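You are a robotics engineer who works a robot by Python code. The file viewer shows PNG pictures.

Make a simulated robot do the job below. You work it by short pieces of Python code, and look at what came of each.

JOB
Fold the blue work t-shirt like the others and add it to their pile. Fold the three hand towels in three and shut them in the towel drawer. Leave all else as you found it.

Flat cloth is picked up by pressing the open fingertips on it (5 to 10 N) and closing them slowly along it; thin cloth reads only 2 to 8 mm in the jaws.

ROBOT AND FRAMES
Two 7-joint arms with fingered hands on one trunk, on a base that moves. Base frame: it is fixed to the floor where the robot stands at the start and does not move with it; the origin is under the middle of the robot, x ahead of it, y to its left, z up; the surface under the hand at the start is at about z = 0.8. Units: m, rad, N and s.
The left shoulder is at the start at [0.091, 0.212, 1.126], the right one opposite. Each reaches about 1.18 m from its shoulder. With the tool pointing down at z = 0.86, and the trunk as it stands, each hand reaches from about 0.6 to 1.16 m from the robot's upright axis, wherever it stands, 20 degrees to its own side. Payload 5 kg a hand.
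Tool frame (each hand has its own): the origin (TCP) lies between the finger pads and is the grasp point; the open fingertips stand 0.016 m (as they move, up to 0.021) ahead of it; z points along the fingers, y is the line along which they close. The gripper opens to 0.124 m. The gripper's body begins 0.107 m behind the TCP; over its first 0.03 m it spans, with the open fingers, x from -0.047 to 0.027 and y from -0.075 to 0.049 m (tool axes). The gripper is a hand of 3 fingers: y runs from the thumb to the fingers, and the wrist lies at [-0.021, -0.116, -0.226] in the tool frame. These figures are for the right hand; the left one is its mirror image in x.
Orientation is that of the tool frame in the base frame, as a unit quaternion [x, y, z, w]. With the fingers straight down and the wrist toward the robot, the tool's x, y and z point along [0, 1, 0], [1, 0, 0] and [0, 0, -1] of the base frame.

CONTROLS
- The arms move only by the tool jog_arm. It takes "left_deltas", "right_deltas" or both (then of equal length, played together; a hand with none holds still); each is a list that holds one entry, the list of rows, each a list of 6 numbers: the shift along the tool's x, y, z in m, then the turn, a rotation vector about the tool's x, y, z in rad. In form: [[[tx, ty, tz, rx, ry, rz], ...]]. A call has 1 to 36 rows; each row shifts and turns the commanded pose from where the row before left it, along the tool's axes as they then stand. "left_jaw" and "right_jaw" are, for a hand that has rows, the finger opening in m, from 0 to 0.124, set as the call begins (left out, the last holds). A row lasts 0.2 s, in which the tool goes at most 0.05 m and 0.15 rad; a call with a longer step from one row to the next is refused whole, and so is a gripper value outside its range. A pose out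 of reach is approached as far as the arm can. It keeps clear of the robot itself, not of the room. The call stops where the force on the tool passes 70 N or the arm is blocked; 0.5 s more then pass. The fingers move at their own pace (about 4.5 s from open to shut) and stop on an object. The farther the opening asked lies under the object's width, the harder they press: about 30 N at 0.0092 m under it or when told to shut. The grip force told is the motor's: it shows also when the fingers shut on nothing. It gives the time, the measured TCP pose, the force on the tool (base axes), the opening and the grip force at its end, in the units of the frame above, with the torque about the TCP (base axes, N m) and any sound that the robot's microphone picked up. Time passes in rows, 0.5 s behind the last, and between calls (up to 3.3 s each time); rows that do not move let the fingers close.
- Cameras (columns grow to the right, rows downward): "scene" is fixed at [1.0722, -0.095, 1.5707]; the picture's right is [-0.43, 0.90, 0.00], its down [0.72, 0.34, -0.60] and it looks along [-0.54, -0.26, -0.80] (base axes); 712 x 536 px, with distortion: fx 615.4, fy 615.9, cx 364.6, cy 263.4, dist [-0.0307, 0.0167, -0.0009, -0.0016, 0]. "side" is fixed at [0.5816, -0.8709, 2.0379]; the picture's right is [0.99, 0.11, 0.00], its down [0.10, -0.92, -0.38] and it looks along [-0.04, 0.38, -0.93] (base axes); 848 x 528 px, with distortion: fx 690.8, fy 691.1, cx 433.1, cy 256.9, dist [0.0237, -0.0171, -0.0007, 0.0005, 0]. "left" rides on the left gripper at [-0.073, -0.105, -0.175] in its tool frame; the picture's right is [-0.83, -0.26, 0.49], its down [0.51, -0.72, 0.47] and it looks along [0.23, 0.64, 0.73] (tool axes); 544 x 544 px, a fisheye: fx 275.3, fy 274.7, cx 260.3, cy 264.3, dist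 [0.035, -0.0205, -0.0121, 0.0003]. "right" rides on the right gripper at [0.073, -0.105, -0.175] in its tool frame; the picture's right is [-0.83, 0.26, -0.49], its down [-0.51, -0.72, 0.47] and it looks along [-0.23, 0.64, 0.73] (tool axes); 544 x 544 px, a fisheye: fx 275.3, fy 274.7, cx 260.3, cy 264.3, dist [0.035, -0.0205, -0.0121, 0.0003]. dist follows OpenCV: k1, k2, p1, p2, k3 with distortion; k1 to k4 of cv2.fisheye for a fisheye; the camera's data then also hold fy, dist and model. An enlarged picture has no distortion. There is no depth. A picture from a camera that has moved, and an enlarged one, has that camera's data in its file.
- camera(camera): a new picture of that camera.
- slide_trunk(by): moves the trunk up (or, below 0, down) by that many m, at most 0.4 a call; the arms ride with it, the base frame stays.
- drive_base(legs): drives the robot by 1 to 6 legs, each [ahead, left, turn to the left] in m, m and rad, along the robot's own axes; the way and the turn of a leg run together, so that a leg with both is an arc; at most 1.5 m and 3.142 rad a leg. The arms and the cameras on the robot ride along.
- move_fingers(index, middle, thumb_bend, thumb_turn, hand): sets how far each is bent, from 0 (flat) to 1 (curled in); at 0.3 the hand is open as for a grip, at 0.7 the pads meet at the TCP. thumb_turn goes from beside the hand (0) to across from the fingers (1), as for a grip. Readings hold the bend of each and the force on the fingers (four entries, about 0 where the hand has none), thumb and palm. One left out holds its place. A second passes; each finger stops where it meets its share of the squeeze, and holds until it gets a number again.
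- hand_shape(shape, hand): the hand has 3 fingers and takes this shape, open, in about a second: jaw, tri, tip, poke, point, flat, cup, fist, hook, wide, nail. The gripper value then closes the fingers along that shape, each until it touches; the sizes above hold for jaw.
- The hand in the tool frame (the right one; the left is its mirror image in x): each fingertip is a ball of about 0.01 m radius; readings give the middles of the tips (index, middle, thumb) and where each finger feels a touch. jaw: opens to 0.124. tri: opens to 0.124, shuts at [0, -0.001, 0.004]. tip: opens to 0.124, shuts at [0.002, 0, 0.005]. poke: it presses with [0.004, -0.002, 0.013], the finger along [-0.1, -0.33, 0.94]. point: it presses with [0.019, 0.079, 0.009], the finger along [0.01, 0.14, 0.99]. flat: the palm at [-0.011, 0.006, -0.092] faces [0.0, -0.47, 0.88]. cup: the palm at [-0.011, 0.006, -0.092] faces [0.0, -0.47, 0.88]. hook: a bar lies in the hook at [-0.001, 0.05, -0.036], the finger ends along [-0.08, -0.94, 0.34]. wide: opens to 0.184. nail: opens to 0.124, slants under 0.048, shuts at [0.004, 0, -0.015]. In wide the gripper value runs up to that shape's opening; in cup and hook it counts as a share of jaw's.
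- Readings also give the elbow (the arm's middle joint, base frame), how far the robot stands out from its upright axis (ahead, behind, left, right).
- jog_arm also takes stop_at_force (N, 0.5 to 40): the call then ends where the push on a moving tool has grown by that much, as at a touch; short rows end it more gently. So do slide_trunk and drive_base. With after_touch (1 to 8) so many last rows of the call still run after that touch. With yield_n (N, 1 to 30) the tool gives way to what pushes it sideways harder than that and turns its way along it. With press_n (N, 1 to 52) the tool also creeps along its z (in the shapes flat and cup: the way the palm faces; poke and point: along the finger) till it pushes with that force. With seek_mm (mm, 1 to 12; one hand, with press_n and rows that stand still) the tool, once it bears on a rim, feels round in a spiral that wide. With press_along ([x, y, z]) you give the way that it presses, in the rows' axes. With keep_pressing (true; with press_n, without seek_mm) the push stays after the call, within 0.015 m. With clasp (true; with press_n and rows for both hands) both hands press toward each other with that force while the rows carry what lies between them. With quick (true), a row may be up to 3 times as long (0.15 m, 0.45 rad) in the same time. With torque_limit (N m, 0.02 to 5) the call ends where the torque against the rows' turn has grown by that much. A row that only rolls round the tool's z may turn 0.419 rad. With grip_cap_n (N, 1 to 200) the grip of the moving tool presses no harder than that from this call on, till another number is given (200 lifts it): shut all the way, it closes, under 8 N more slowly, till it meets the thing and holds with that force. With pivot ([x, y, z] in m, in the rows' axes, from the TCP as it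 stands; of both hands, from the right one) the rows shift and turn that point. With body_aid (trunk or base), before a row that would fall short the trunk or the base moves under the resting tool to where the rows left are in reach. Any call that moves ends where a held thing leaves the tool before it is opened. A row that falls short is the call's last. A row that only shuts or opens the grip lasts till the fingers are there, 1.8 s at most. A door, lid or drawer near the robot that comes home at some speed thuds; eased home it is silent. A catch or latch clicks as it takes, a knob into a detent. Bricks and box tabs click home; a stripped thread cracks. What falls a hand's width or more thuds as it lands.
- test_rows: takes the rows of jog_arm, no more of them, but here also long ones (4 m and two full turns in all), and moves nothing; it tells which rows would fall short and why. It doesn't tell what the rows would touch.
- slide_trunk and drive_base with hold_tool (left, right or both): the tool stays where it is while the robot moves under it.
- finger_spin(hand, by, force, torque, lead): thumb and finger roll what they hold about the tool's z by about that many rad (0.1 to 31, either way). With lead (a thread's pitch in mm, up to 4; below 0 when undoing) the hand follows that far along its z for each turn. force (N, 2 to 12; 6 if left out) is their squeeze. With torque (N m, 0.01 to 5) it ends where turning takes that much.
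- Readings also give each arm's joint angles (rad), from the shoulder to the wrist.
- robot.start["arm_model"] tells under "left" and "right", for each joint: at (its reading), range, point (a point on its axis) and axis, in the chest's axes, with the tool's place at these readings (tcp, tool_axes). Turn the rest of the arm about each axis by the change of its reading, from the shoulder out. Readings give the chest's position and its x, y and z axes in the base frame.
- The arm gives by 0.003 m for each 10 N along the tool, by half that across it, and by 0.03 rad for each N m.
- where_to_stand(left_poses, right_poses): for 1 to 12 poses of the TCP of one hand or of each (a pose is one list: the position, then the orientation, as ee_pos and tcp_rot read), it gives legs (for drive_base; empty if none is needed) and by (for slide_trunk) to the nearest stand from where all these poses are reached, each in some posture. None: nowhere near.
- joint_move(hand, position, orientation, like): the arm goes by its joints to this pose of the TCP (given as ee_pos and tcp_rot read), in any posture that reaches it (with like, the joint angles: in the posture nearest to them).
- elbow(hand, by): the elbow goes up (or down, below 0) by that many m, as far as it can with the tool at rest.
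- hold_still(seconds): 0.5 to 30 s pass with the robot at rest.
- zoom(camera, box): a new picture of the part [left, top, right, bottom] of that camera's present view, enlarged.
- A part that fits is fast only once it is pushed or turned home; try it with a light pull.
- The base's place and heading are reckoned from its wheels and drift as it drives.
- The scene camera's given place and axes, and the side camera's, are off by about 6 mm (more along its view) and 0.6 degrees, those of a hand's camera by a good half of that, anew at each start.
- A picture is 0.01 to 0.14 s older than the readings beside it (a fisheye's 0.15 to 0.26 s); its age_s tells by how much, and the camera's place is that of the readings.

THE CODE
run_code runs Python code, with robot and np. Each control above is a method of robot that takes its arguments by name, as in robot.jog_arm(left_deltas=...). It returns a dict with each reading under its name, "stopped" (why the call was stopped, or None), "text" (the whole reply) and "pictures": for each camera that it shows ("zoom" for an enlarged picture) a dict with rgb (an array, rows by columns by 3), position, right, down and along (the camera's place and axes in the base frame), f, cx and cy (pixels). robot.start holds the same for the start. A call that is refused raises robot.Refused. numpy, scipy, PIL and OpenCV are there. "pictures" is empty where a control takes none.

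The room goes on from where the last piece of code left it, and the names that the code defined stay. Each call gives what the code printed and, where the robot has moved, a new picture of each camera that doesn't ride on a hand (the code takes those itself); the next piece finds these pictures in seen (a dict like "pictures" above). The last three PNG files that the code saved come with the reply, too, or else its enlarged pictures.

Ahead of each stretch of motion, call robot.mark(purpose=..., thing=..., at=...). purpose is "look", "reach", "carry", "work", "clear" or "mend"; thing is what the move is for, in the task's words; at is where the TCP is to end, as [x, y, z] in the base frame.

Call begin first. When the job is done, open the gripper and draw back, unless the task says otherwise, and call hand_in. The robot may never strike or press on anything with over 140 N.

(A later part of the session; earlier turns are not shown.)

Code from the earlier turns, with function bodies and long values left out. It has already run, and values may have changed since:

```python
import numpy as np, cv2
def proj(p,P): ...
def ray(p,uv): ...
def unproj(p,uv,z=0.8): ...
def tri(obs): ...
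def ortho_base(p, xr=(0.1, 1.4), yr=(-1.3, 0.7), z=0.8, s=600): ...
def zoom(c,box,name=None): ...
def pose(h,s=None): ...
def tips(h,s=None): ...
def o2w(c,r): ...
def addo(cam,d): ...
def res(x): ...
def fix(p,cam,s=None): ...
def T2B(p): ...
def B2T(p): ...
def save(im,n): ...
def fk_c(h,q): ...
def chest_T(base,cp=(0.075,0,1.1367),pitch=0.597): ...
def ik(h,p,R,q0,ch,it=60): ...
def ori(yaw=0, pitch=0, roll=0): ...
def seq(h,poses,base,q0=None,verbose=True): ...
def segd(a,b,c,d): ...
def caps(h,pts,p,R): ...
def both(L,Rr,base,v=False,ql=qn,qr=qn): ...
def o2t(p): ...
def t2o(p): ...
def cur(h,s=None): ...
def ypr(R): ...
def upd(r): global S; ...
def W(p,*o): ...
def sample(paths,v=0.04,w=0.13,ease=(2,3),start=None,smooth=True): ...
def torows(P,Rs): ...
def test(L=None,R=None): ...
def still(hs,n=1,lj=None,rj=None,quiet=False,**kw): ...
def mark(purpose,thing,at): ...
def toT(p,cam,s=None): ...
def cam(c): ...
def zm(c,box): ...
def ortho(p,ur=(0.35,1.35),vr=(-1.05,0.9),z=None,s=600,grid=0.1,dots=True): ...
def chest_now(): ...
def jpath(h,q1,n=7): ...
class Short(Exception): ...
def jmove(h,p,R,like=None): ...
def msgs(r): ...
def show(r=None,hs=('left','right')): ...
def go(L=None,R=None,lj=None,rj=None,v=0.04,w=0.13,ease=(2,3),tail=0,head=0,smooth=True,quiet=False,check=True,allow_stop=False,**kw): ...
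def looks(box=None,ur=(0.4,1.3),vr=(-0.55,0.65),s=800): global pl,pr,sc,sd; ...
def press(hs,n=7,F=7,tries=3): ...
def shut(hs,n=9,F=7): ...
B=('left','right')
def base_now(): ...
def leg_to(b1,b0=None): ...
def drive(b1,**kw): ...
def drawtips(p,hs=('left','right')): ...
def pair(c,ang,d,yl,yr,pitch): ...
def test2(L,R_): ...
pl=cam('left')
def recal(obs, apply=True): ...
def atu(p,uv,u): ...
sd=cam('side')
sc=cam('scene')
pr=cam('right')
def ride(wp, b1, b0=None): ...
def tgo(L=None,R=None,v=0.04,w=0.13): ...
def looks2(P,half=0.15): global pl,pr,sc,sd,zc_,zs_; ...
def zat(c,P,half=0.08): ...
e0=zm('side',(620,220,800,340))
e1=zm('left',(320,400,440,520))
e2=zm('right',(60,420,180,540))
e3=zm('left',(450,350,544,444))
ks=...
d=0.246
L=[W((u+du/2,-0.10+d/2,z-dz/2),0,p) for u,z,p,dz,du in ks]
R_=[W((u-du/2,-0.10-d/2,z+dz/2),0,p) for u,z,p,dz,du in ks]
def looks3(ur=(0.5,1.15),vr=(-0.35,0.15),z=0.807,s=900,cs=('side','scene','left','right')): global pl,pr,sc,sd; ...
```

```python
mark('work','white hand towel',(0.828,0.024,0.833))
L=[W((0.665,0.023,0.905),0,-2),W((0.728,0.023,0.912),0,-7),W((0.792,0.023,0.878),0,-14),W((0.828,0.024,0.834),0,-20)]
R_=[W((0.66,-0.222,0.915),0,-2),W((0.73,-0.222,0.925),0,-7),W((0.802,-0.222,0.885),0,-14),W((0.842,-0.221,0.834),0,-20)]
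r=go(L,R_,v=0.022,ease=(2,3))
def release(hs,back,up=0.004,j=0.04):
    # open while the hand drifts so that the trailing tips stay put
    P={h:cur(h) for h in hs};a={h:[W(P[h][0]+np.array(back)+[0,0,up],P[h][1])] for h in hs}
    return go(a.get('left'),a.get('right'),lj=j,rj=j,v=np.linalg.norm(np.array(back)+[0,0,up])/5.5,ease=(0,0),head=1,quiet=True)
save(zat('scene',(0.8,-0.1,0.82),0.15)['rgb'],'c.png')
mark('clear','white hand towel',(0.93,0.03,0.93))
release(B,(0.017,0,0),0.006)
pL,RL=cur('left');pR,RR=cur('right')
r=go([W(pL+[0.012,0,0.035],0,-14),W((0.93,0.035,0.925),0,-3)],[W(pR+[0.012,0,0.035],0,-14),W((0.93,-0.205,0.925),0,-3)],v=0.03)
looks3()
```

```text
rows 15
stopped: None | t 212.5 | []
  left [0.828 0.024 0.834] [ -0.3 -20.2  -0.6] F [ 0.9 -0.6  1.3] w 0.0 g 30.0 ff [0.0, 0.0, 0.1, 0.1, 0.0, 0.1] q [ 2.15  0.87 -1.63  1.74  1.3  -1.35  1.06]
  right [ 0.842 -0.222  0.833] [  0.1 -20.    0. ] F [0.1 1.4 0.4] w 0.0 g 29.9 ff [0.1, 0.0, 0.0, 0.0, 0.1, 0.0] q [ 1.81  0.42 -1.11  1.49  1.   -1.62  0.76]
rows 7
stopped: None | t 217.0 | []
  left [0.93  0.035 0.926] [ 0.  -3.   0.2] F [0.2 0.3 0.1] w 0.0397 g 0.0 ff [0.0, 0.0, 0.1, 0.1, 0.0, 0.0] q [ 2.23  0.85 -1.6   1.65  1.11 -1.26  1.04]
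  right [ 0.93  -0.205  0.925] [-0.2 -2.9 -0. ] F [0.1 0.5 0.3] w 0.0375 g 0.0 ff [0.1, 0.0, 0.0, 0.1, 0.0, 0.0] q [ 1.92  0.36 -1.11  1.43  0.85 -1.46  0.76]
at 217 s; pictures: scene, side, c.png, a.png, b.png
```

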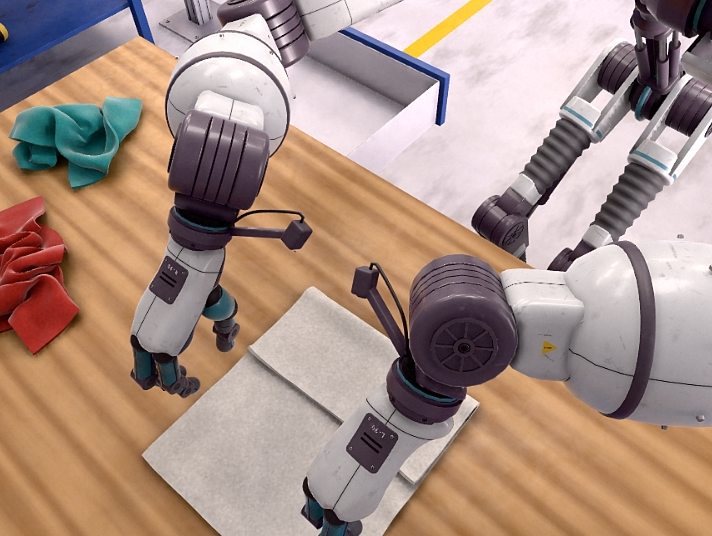

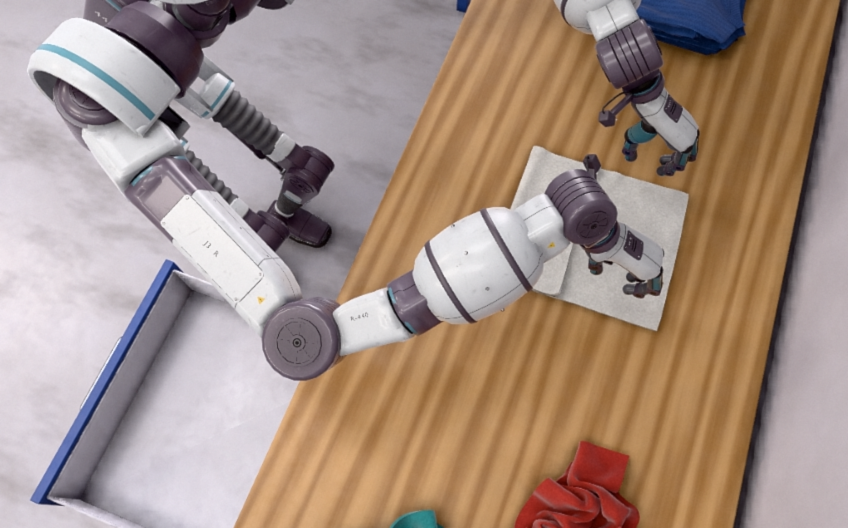

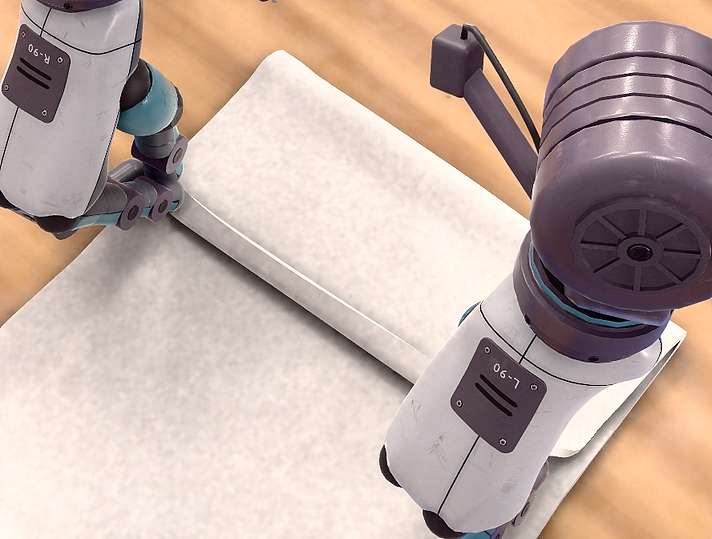

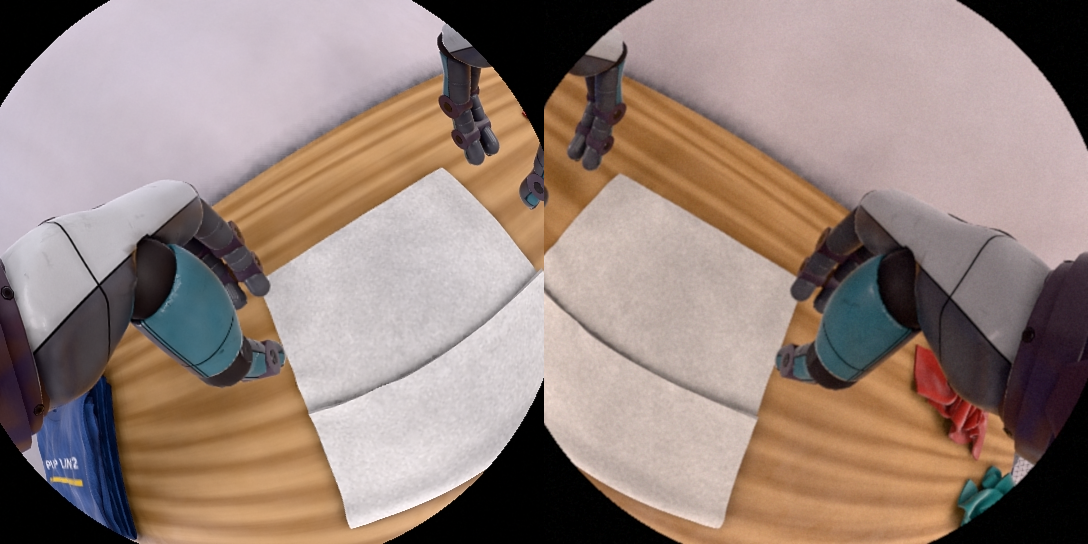

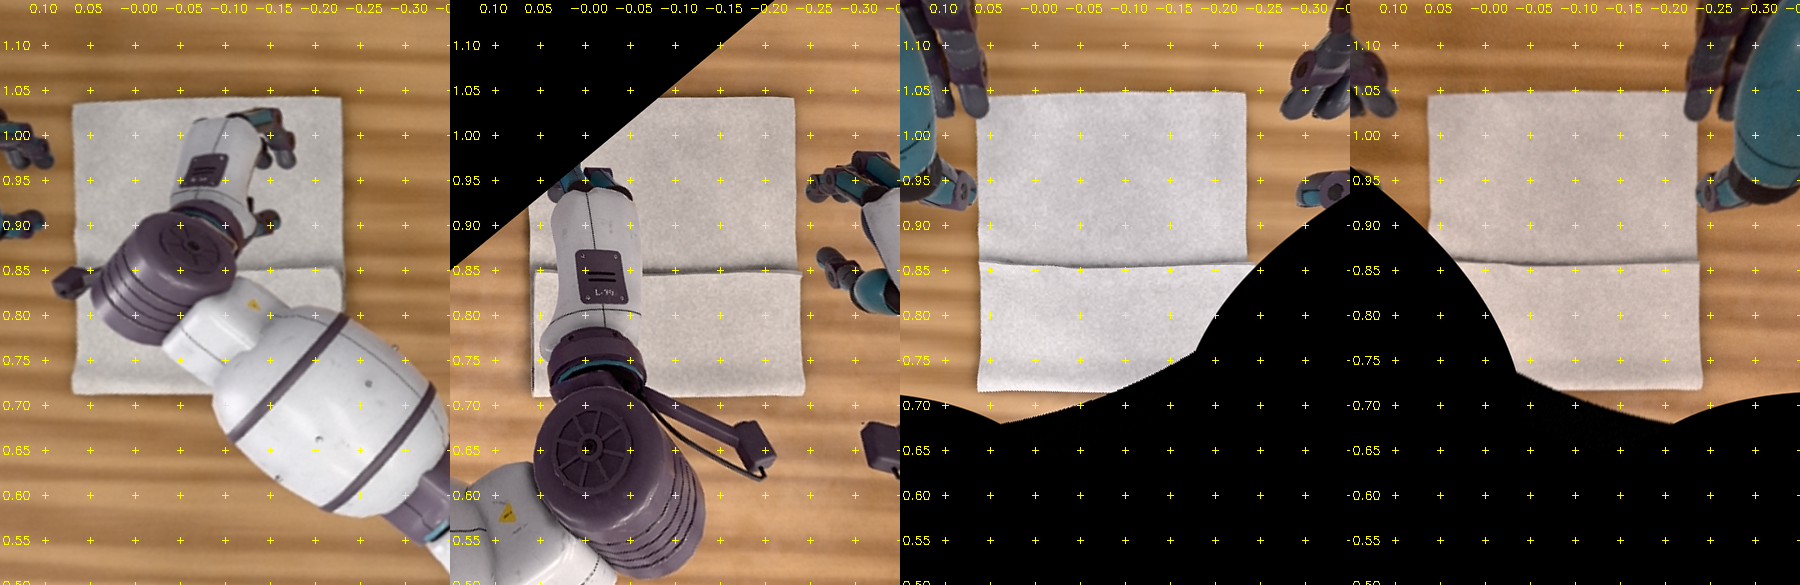

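```python
mark('reach','white hand towel',(1.019,0.039,0.82))
r=go([W((1.0,0.038,0.885),0,-2),W((1.017,0.039,0.828),0,-2)],[W((1.003,-0.203,0.885),0,-2),W((1.02,-0.203,0.828),0,-2)],lj=0.042,rj=0.042,v=0.03)
if press(B,n=8):
    save(np.hstack([zm('left',(170,230,330,390))['rgb'],zm('right',(190,230,350,390))['rgb']]),'d.png')
    mark('work','white hand towel',(1.019,0.039,0.82))
    shut(B,n=10)
looks3()
save(np.hstack([zm('left',(200,100,544,444))['rgb'],zat('scene',cur('right')[0],0.05)['rgb'][:539].repeat(1,0)[np.linspace(0,538,544).astype(int)]]),'c.png')
```

```text
rows 8
stopped: None | t 219.1 | []
  left [1.017 0.039 0.829] [ 0.  -2.1  0.1] F [ 0.1 -0.1  0.2] w 0.0413 g 0.0 ff [0.1, 0.1, 0.0, 0.0, 0.0, 0.0] q [ 2.12  0.72 -1.63  1.36  1.07 -1.07  0.94]
  right [ 1.019 -0.203  0.828] [-0.1 -2.3  0. ] F [0.2 0.5 0.7] w 0.0397 g 0.0 ff [0.0, 0.0, 0.0, 0.0, 0.0, 0.0] q [ 1.88  0.22 -1.15  1.06  0.8  -1.22  0.63]
stopped: None | t 221.2 | []
  left [1.017 0.039 0.82 ] [ 0.1 -1.5 -0.1] F [1.2 0.7 7.5] w 0.04 g 0.1 ff [2.8, 0.0, 0.0, 0.0, 0.0, 0.0] q [ 2.1   0.72 -1.63  1.36  1.05 -1.05  0.95]
  right [ 1.019 -0.203  0.82 ] [-0.1 -1.8 -0.1] F [ 0.9 -0.1  5.7] w 0.0416 g 0.0 ff [0.0, 0.0, 0.0, 0.0, 0.1, 0.0] q [ 1.87  0.22 -1.15  1.06  0.79 -1.21  0.63]
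stopped: None | t 225.3 | []
  left [1.016 0.039 0.82 ] [ 0.1 -1.8 -0.1] F [-0.5 -0.2  7.2] w 0.0 g 30.5 ff [0.0, 0.1, 0.0, 0.0, 0.1, 0.1] q [ 2.1   0.72 -1.62  1.36  1.05 -1.06  0.95]
  right [ 1.019 -0.201  0.82 ] [-0.1 -1.8  0.1] F [0.8 2.2 7. ] w 0.0 g 30.0 ff [0.0, 0.1, 0.1, 0.1, 0.1, 0.1] q [ 1.87  0.22 -1.15  1.06  0.79 -1.21  0.63]
at 225 s; pictures: scene, side, a.png, b.png, c.png
```

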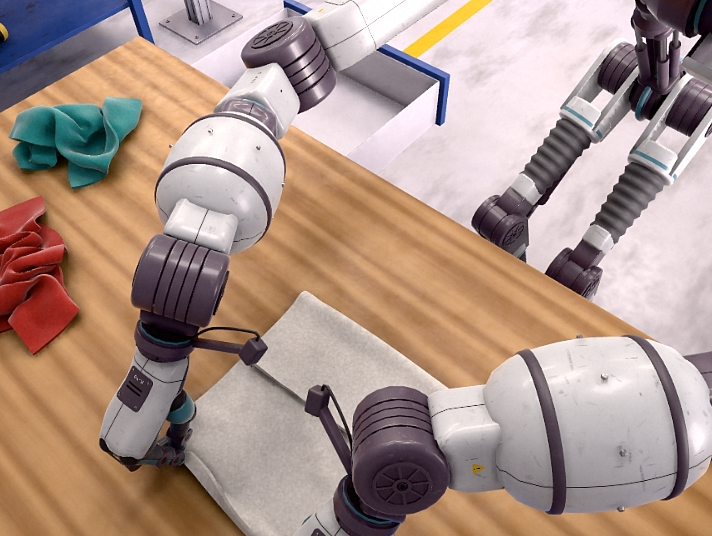

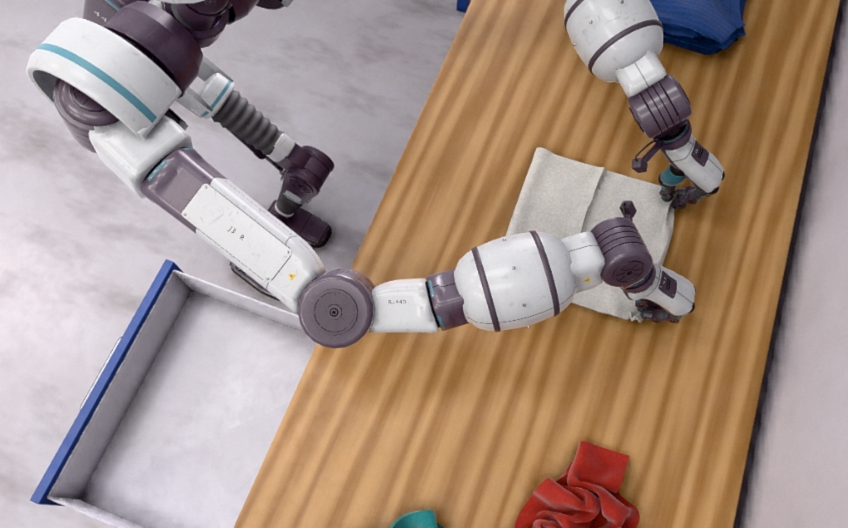

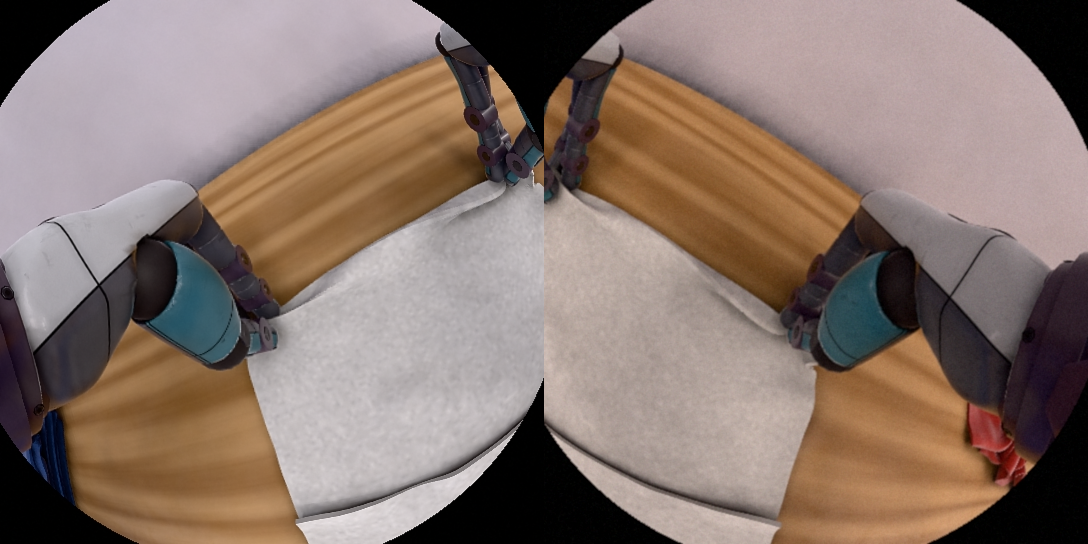

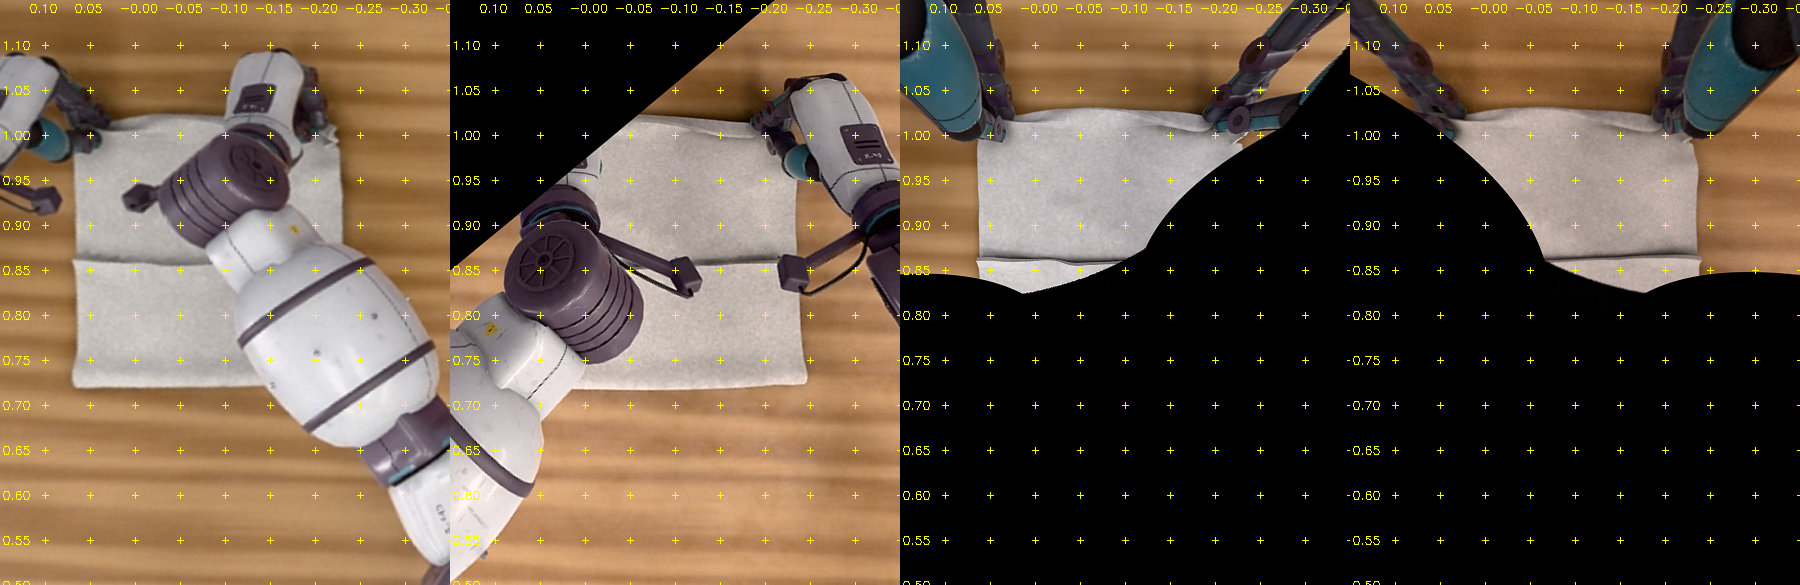

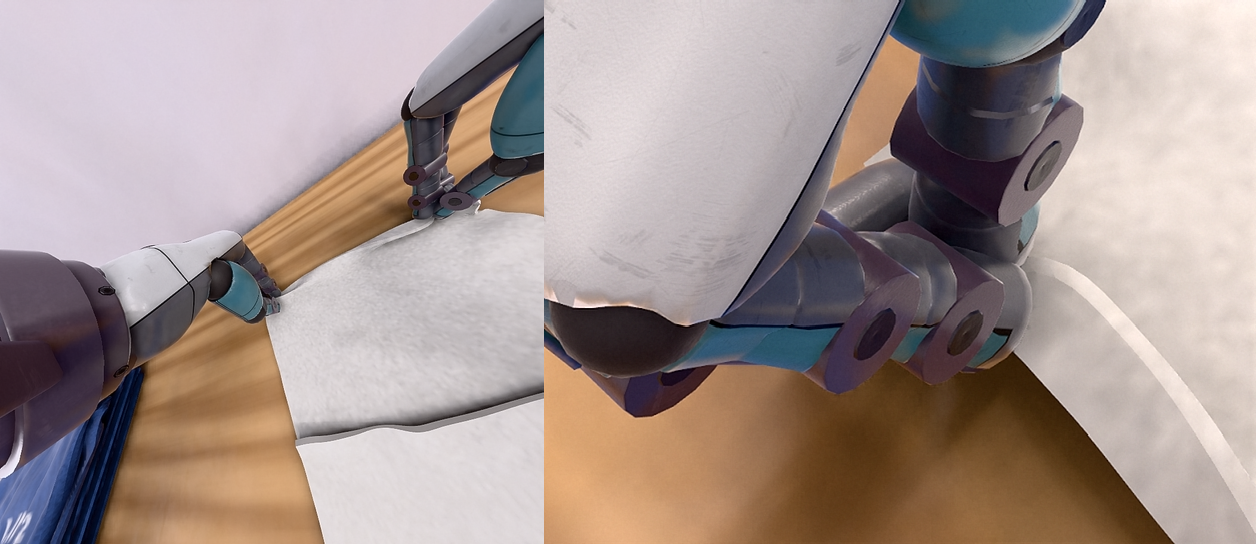

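```python
mark('work','white hand towel',(0.752,0.039,0.842))
ks=[(1.008,0.858,0),(0.968,0.902,3),(0.882,0.93,9),(0.795,0.897,16),(0.752,0.842,20)]
r=go([W((u-0.001,0.04,z),0,p) for u,z,p in ks],[W((u+0.001,-0.203,z),0,p) for u,z,p in ks],v=0.022,ease=(3,3))
looks3()
save(zat('scene',(0.8,-0.1,0.82),0.15)['rgb'],'c.png')
```

```text
rows 19
stopped: None | t 229.6 | []
  left [0.752 0.04  0.838] [ 0.1 19.7  0.3] F [ 0.3 -0.1  0.4] w 0.0 g 30.6 ff [0.1, 0.1, 0.0, 0.0, 0.0, 0.0] q [ 2.01  1.09 -1.7   2.32  0.33 -1.36  1.6 ]
  right [ 0.753 -0.205  0.838] [ 0.1 19.9 -0.2] F [ 0.1 -0.2  0.2] w 0.0 g 19.4 ff [0.0, 0.0, 0.0, 0.0, 0.0, 0.0] q [ 1.6   0.67 -1.21  2.16  0.28 -1.4   1.18]
at 230 s; pictures: scene, side, a.png, b.png, c.png
```

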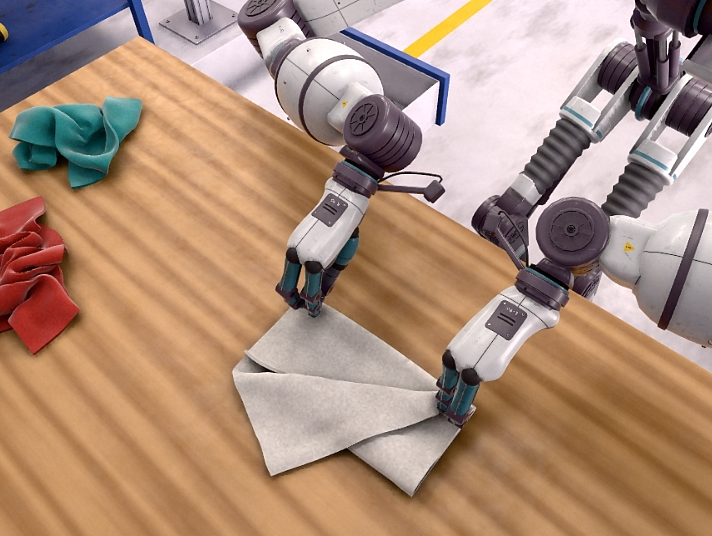

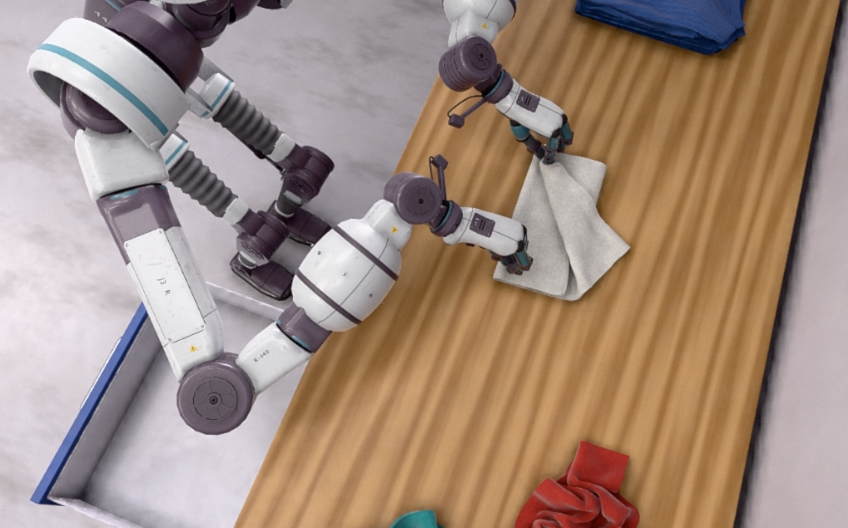

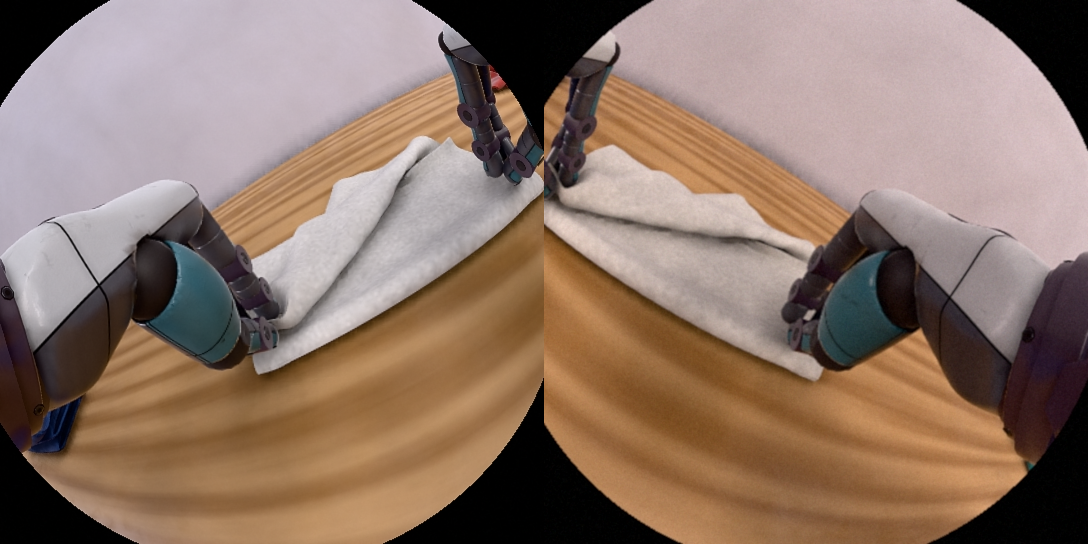

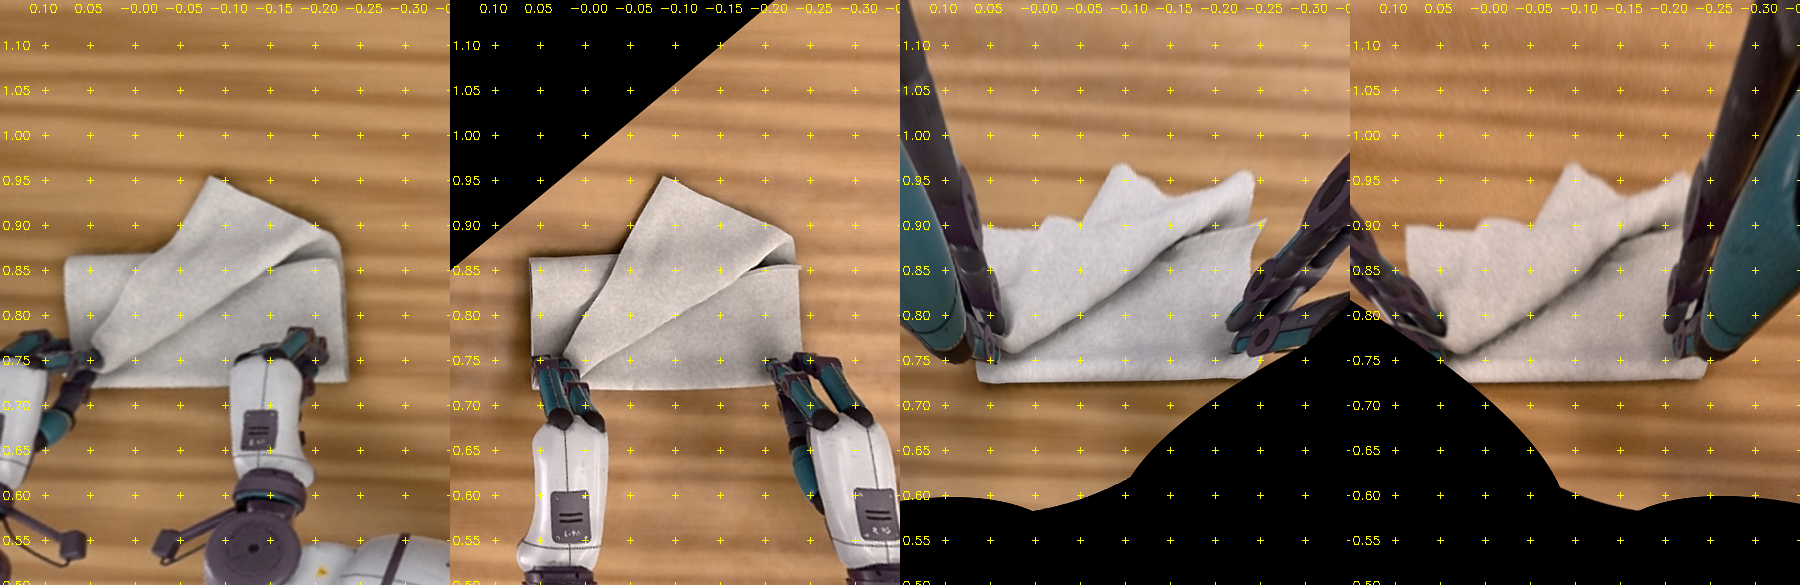

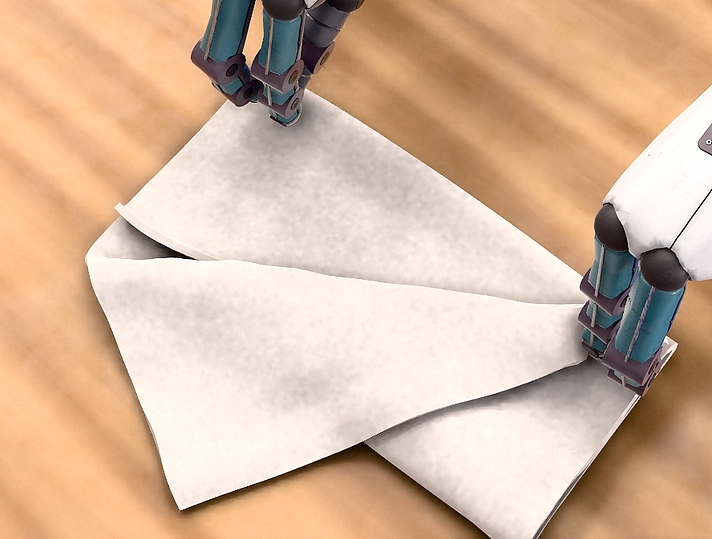

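```python
mark('mend','white hand towel',(0.917,-0.103,0.82))
r=go(None,[W((0.765,-0.203,0.875),5,14),W((0.86,-0.14,0.895),42,4),W((0.912,-0.106,0.865),61,1),W((0.917,-0.103,0.83),63,1)],rj=0.046,v=0.03)
if press(('right',),n=8):
    save(np.hstack([zm('right',(170,230,350,410))['rgb'],cv2.resize(zat('scene',cur('right')[0],0.06)['rgb'],(719,544))]),'a.png')
    shut(('right',),n=10)
    save(np.hstack([zm('right',(170,230,350,410))['rgb'],cv2.resize(zat('scene',cur('right')[0],0.06)['rgb'],(719,544))]),'b.png')
    r=go(None,[W((0.912,-0.107,0.86),58,1),W((0.865,-0.14,0.915),36,6)],v=0.02,ease=(2,1))
    save(np.hstack([cam('right')['rgb'],cv2.resize(zat('scene',cur('right')[0]-[0,0,0.05],0.12)['rgb'],(719,544))]),'c.png')
```

```text
rows 13
stopped: None | t 232.7 | []
  right [ 0.917 -0.103  0.83 ] [63.3  1.1  0.4] F [0.3 0.6 0.4] w 0.0443 g 0.2 ff [0.0, 0.0, 0.1, 0.0, 0.0, 0.0] q [ 1.86  0.27 -1.18  1.18  1.48 -1.13 -0.48]
stopped: None | t 234.8 | []
  right [ 0.917 -0.102  0.82 ] [63.2  1.   0.3] F [ 0.7 -0.7  6.7] w 0.0473 g 0.0 ff [0.1, 0.0, 0.1, 0.0, 0.0, 0.1] q [ 1.85  0.27 -1.18  1.18  1.47 -1.12 -0.49]
stopped: None | t 238.9 | []
  right [ 0.917 -0.102  0.821] [63.3  1.2  0.4] F [ 0.4 -1.   7.3] w 0.0 g 29.9 ff [0.0, 0.0, 0.1, 0.1, 0.1, 0.1] q [ 1.85  0.27 -1.18  1.18  1.47 -1.12 -0.49]
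rows 8
stopped: None | t 241.0 | []
  right [ 0.865 -0.139  0.912] [35.9  6.  -0.3] F [0.2 0.3 0.1] w 0.0 g 29.5 ff [0.0, 0.0, 0.0, 0.0, 0.0, 0.1] q [ 1.89  0.49 -1.18  1.64  1.11 -1.12  0.31]
at 241 s; pictures: scene, side, a.png, b.png, c.png
```

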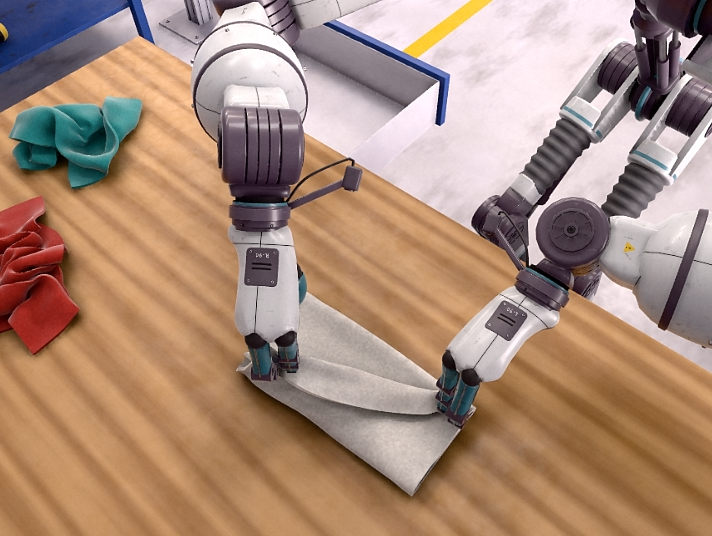

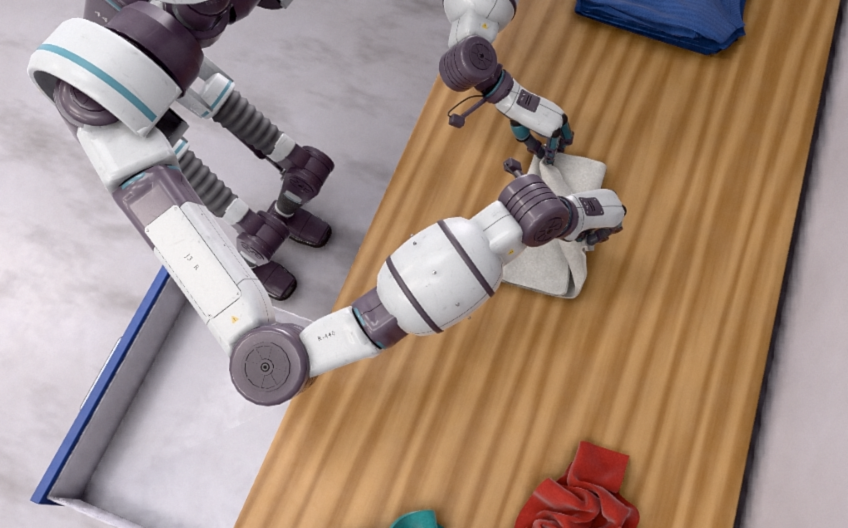

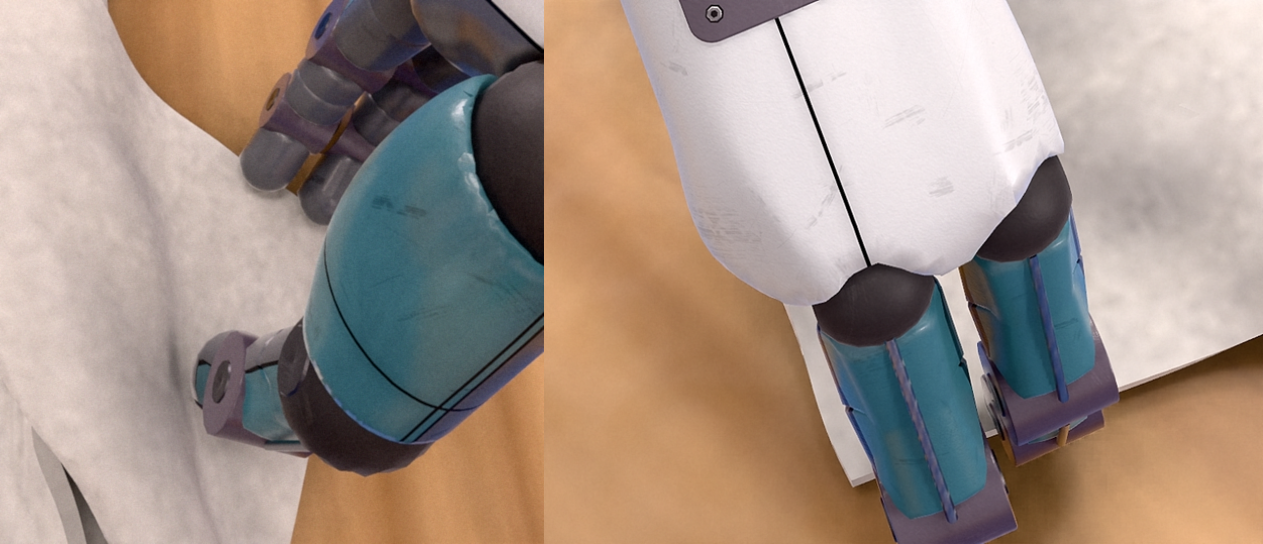

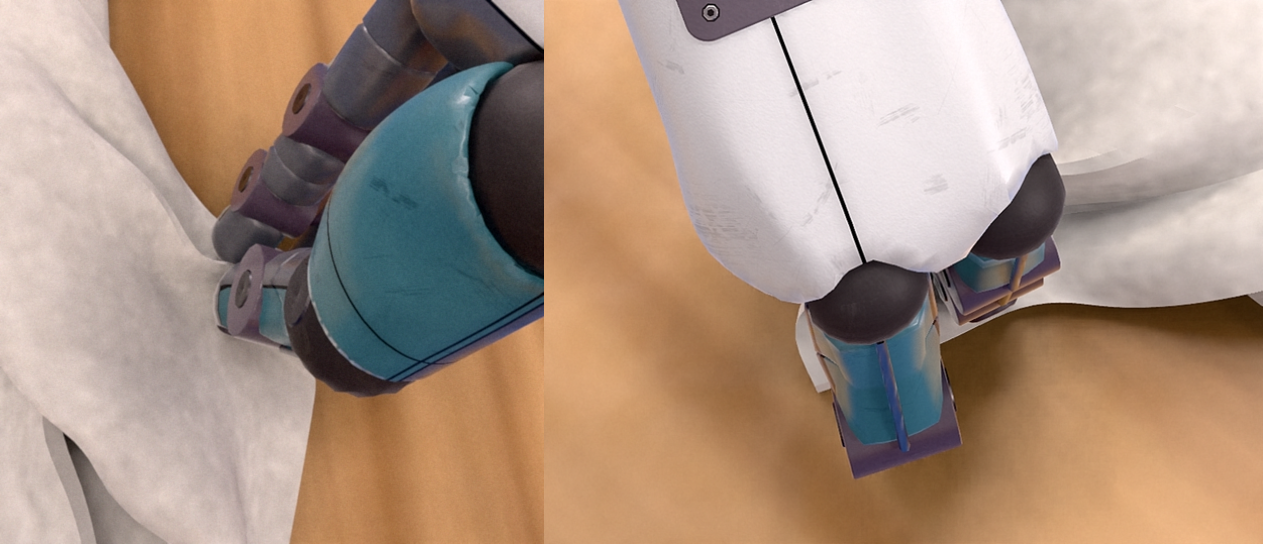

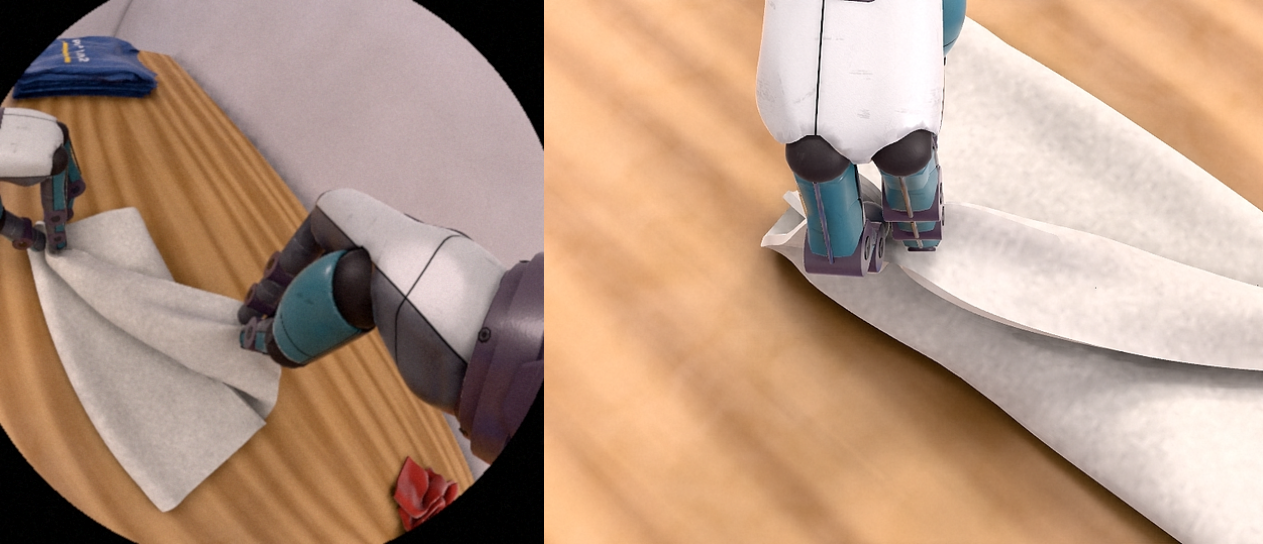

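```python
mark('mend','white hand towel',(0.763,-0.205,0.842))
r=go([W((0.756,0.04,0.85),0,20),W((0.752,0.04,0.85),0,20),W((0.751,0.04,0.842),0,20)],[W((0.812,-0.18,0.90),16,13),W((0.772,-0.203,0.865),3,19),W((0.761,-0.206,0.842),0,20)],v=0.018,ease=(1,3))
looks3()
save(zat('scene',(0.8,-0.1,0.82),0.15)['rgb'],'c.png')
```

```text
rows 11
stopped: None | t 243.8 | []
  left [0.75  0.039 0.842] [ 0.2 19.9 -0.2] F [ 0.5 -3.5  0.5] w 0.0 g 29.7 ff [0.0, 0.0, 0.0, 0.1, 0.0, 0.0] q [ 2.01  1.1  -1.69  2.33  0.33 -1.36  1.6 ]
  right [ 0.761 -0.206  0.842] [ 0.  20.2  0.2] F [-0.2  3.9  0.7] w 0.0 g 29.8 ff [0.0, 0.0, 0.1, 0.0, 0.0, 0.0] q [ 1.62  0.67 -1.21  2.14  0.29 -1.39  1.18]
at 244 s; pictures: scene, side, a.png, b.png, c.png
```

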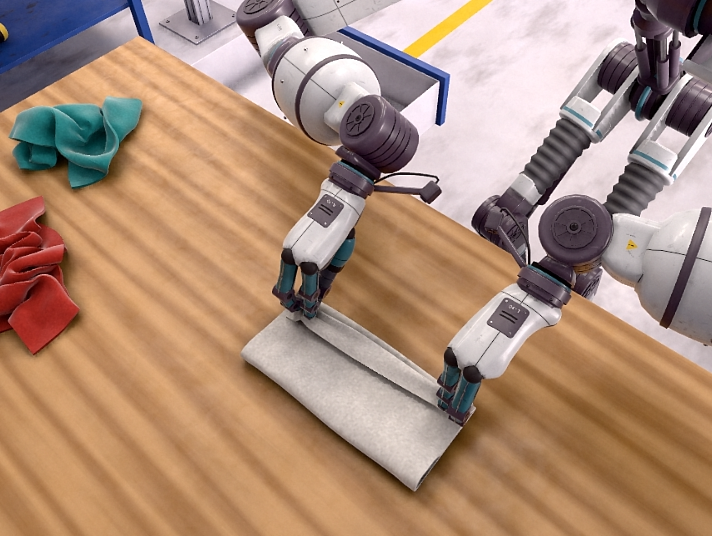

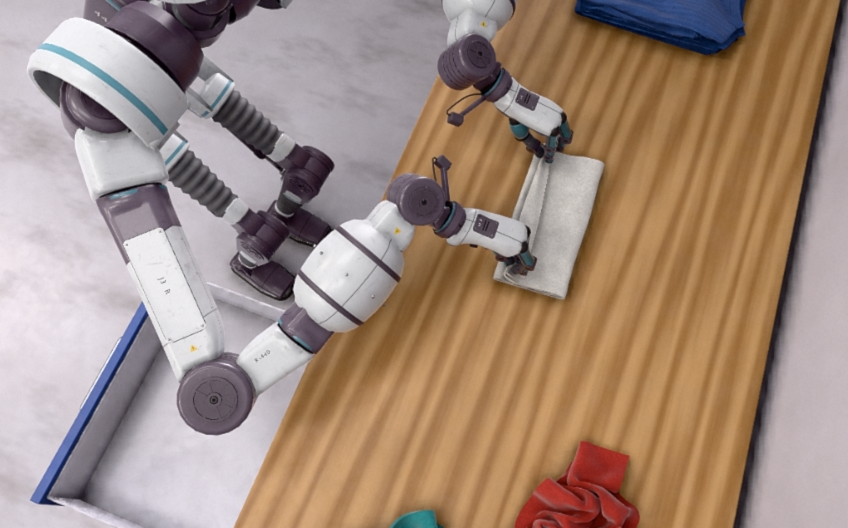

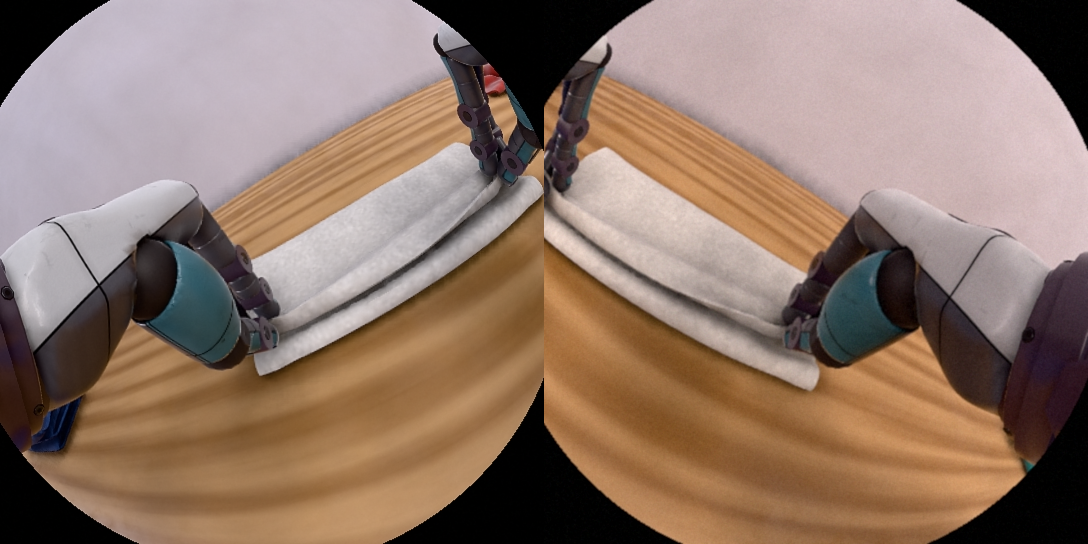

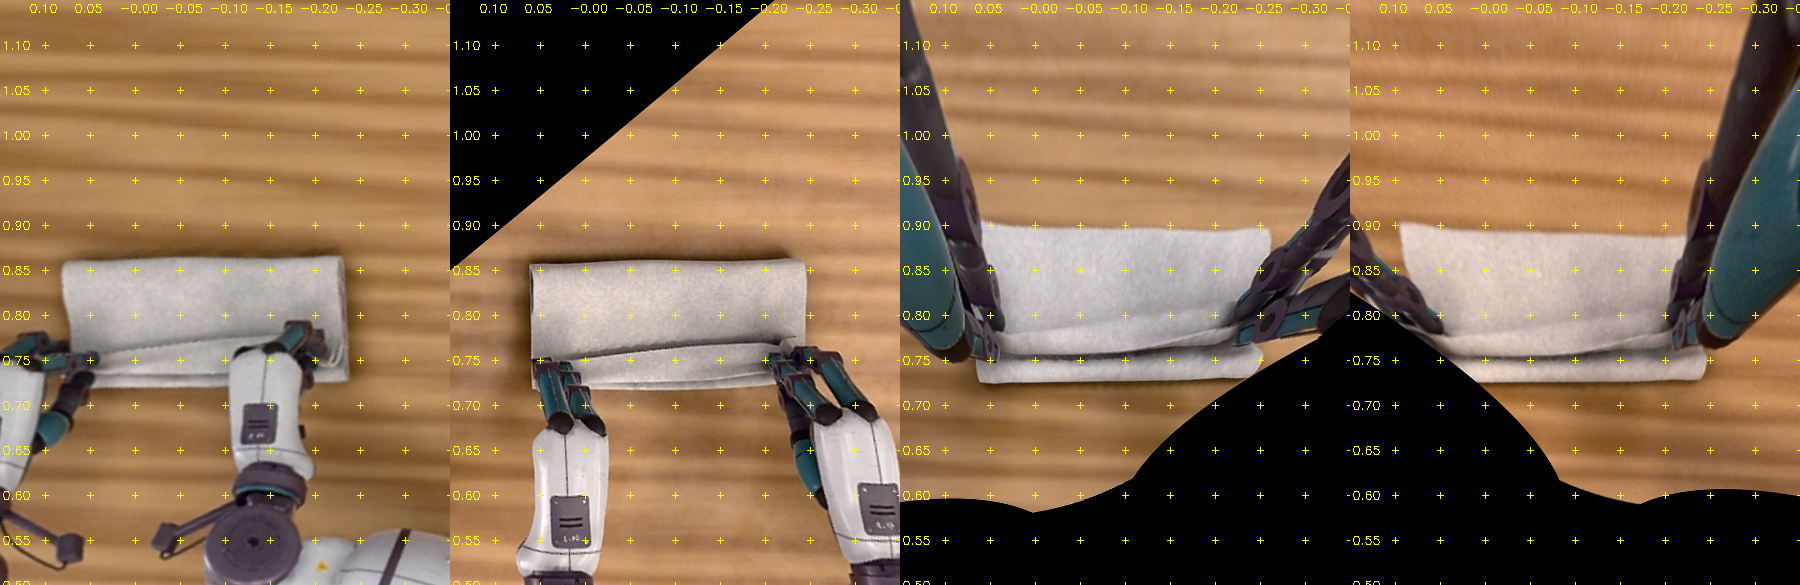

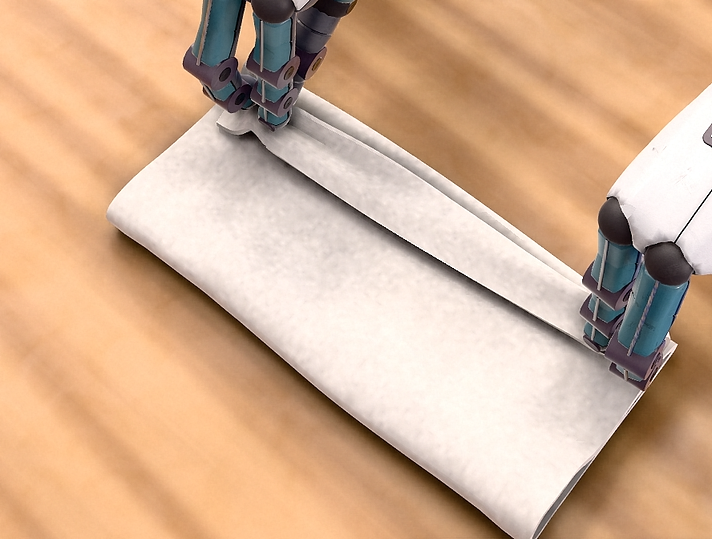

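```python
mark('work','white hand towel',(0.772,0.039,0.842))
r=go([W((0.764,0.039,0.852),0,22),W((0.771,0.039,0.843),0,24)],[W((0.774,-0.203,0.852),0,22),W((0.781,-0.203,0.843),0,24)],v=0.01,ease=(1,1))
mark('clear','white hand towel',(0.745,0.039,0.89))
release(B,(-0.017,0,0),0.012,0.046)
pL,RL=cur('left');pR,RR=cur('right')
r=go([W((0.745,0.039,0.885),0,10)],[W((0.748,-0.203,0.885),0,10)],v=0.025,ease=(1,1))
looks3(z=0.812)
save(zat('scene',(0.8,-0.1,0.82),0.15)['rgb'],'c.png')
```

```text
rows 4
stopped: None | t 245.0 | []
  left [0.771 0.039 0.843] [-0.2 24.3  0.1] F [ 0.5 -1.7  0.4] w 0.0 g 30.0 ff [0.0, 0.0, 0.1, 0.1, 0.0, 0.0] q [ 1.99  1.09 -1.69  2.3   0.23 -1.34  1.62]
  right [ 0.781 -0.204  0.842] [ 0.2 23.7 -0.3] F [-0.2  1.6  0.6] w 0.0 g 30.2 ff [0.0, 0.1, 0.0, 0.0, 0.1, 0.0] q [ 1.62  0.66 -1.23  2.11  0.22 -1.34  1.19]
rows 3
stopped: None | t 248.6 | []
  left [0.745 0.038 0.886] [ 0.2 10.1 -0. ] F [0.5 0.2 0.1] w 0.0462 g 0.1 ff [0.1, 0.0, 0.0, 0.0, 0.0, 0.0] q [ 2.11  1.09 -1.61  2.3   0.68 -1.39  1.47]
  right [ 0.747 -0.203  0.885] [ 0.  10.3  0.1] F [0.  0.2 0.2] w 0.0459 g 0.0 ff [0.0, 0.1, 0.0, 0.0, 0.1, 0.0] q [ 1.72  0.64 -1.15  2.12  0.57 -1.52  1.12]
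at 249 s; pictures: scene, side, a.png, b.png, c.png
```

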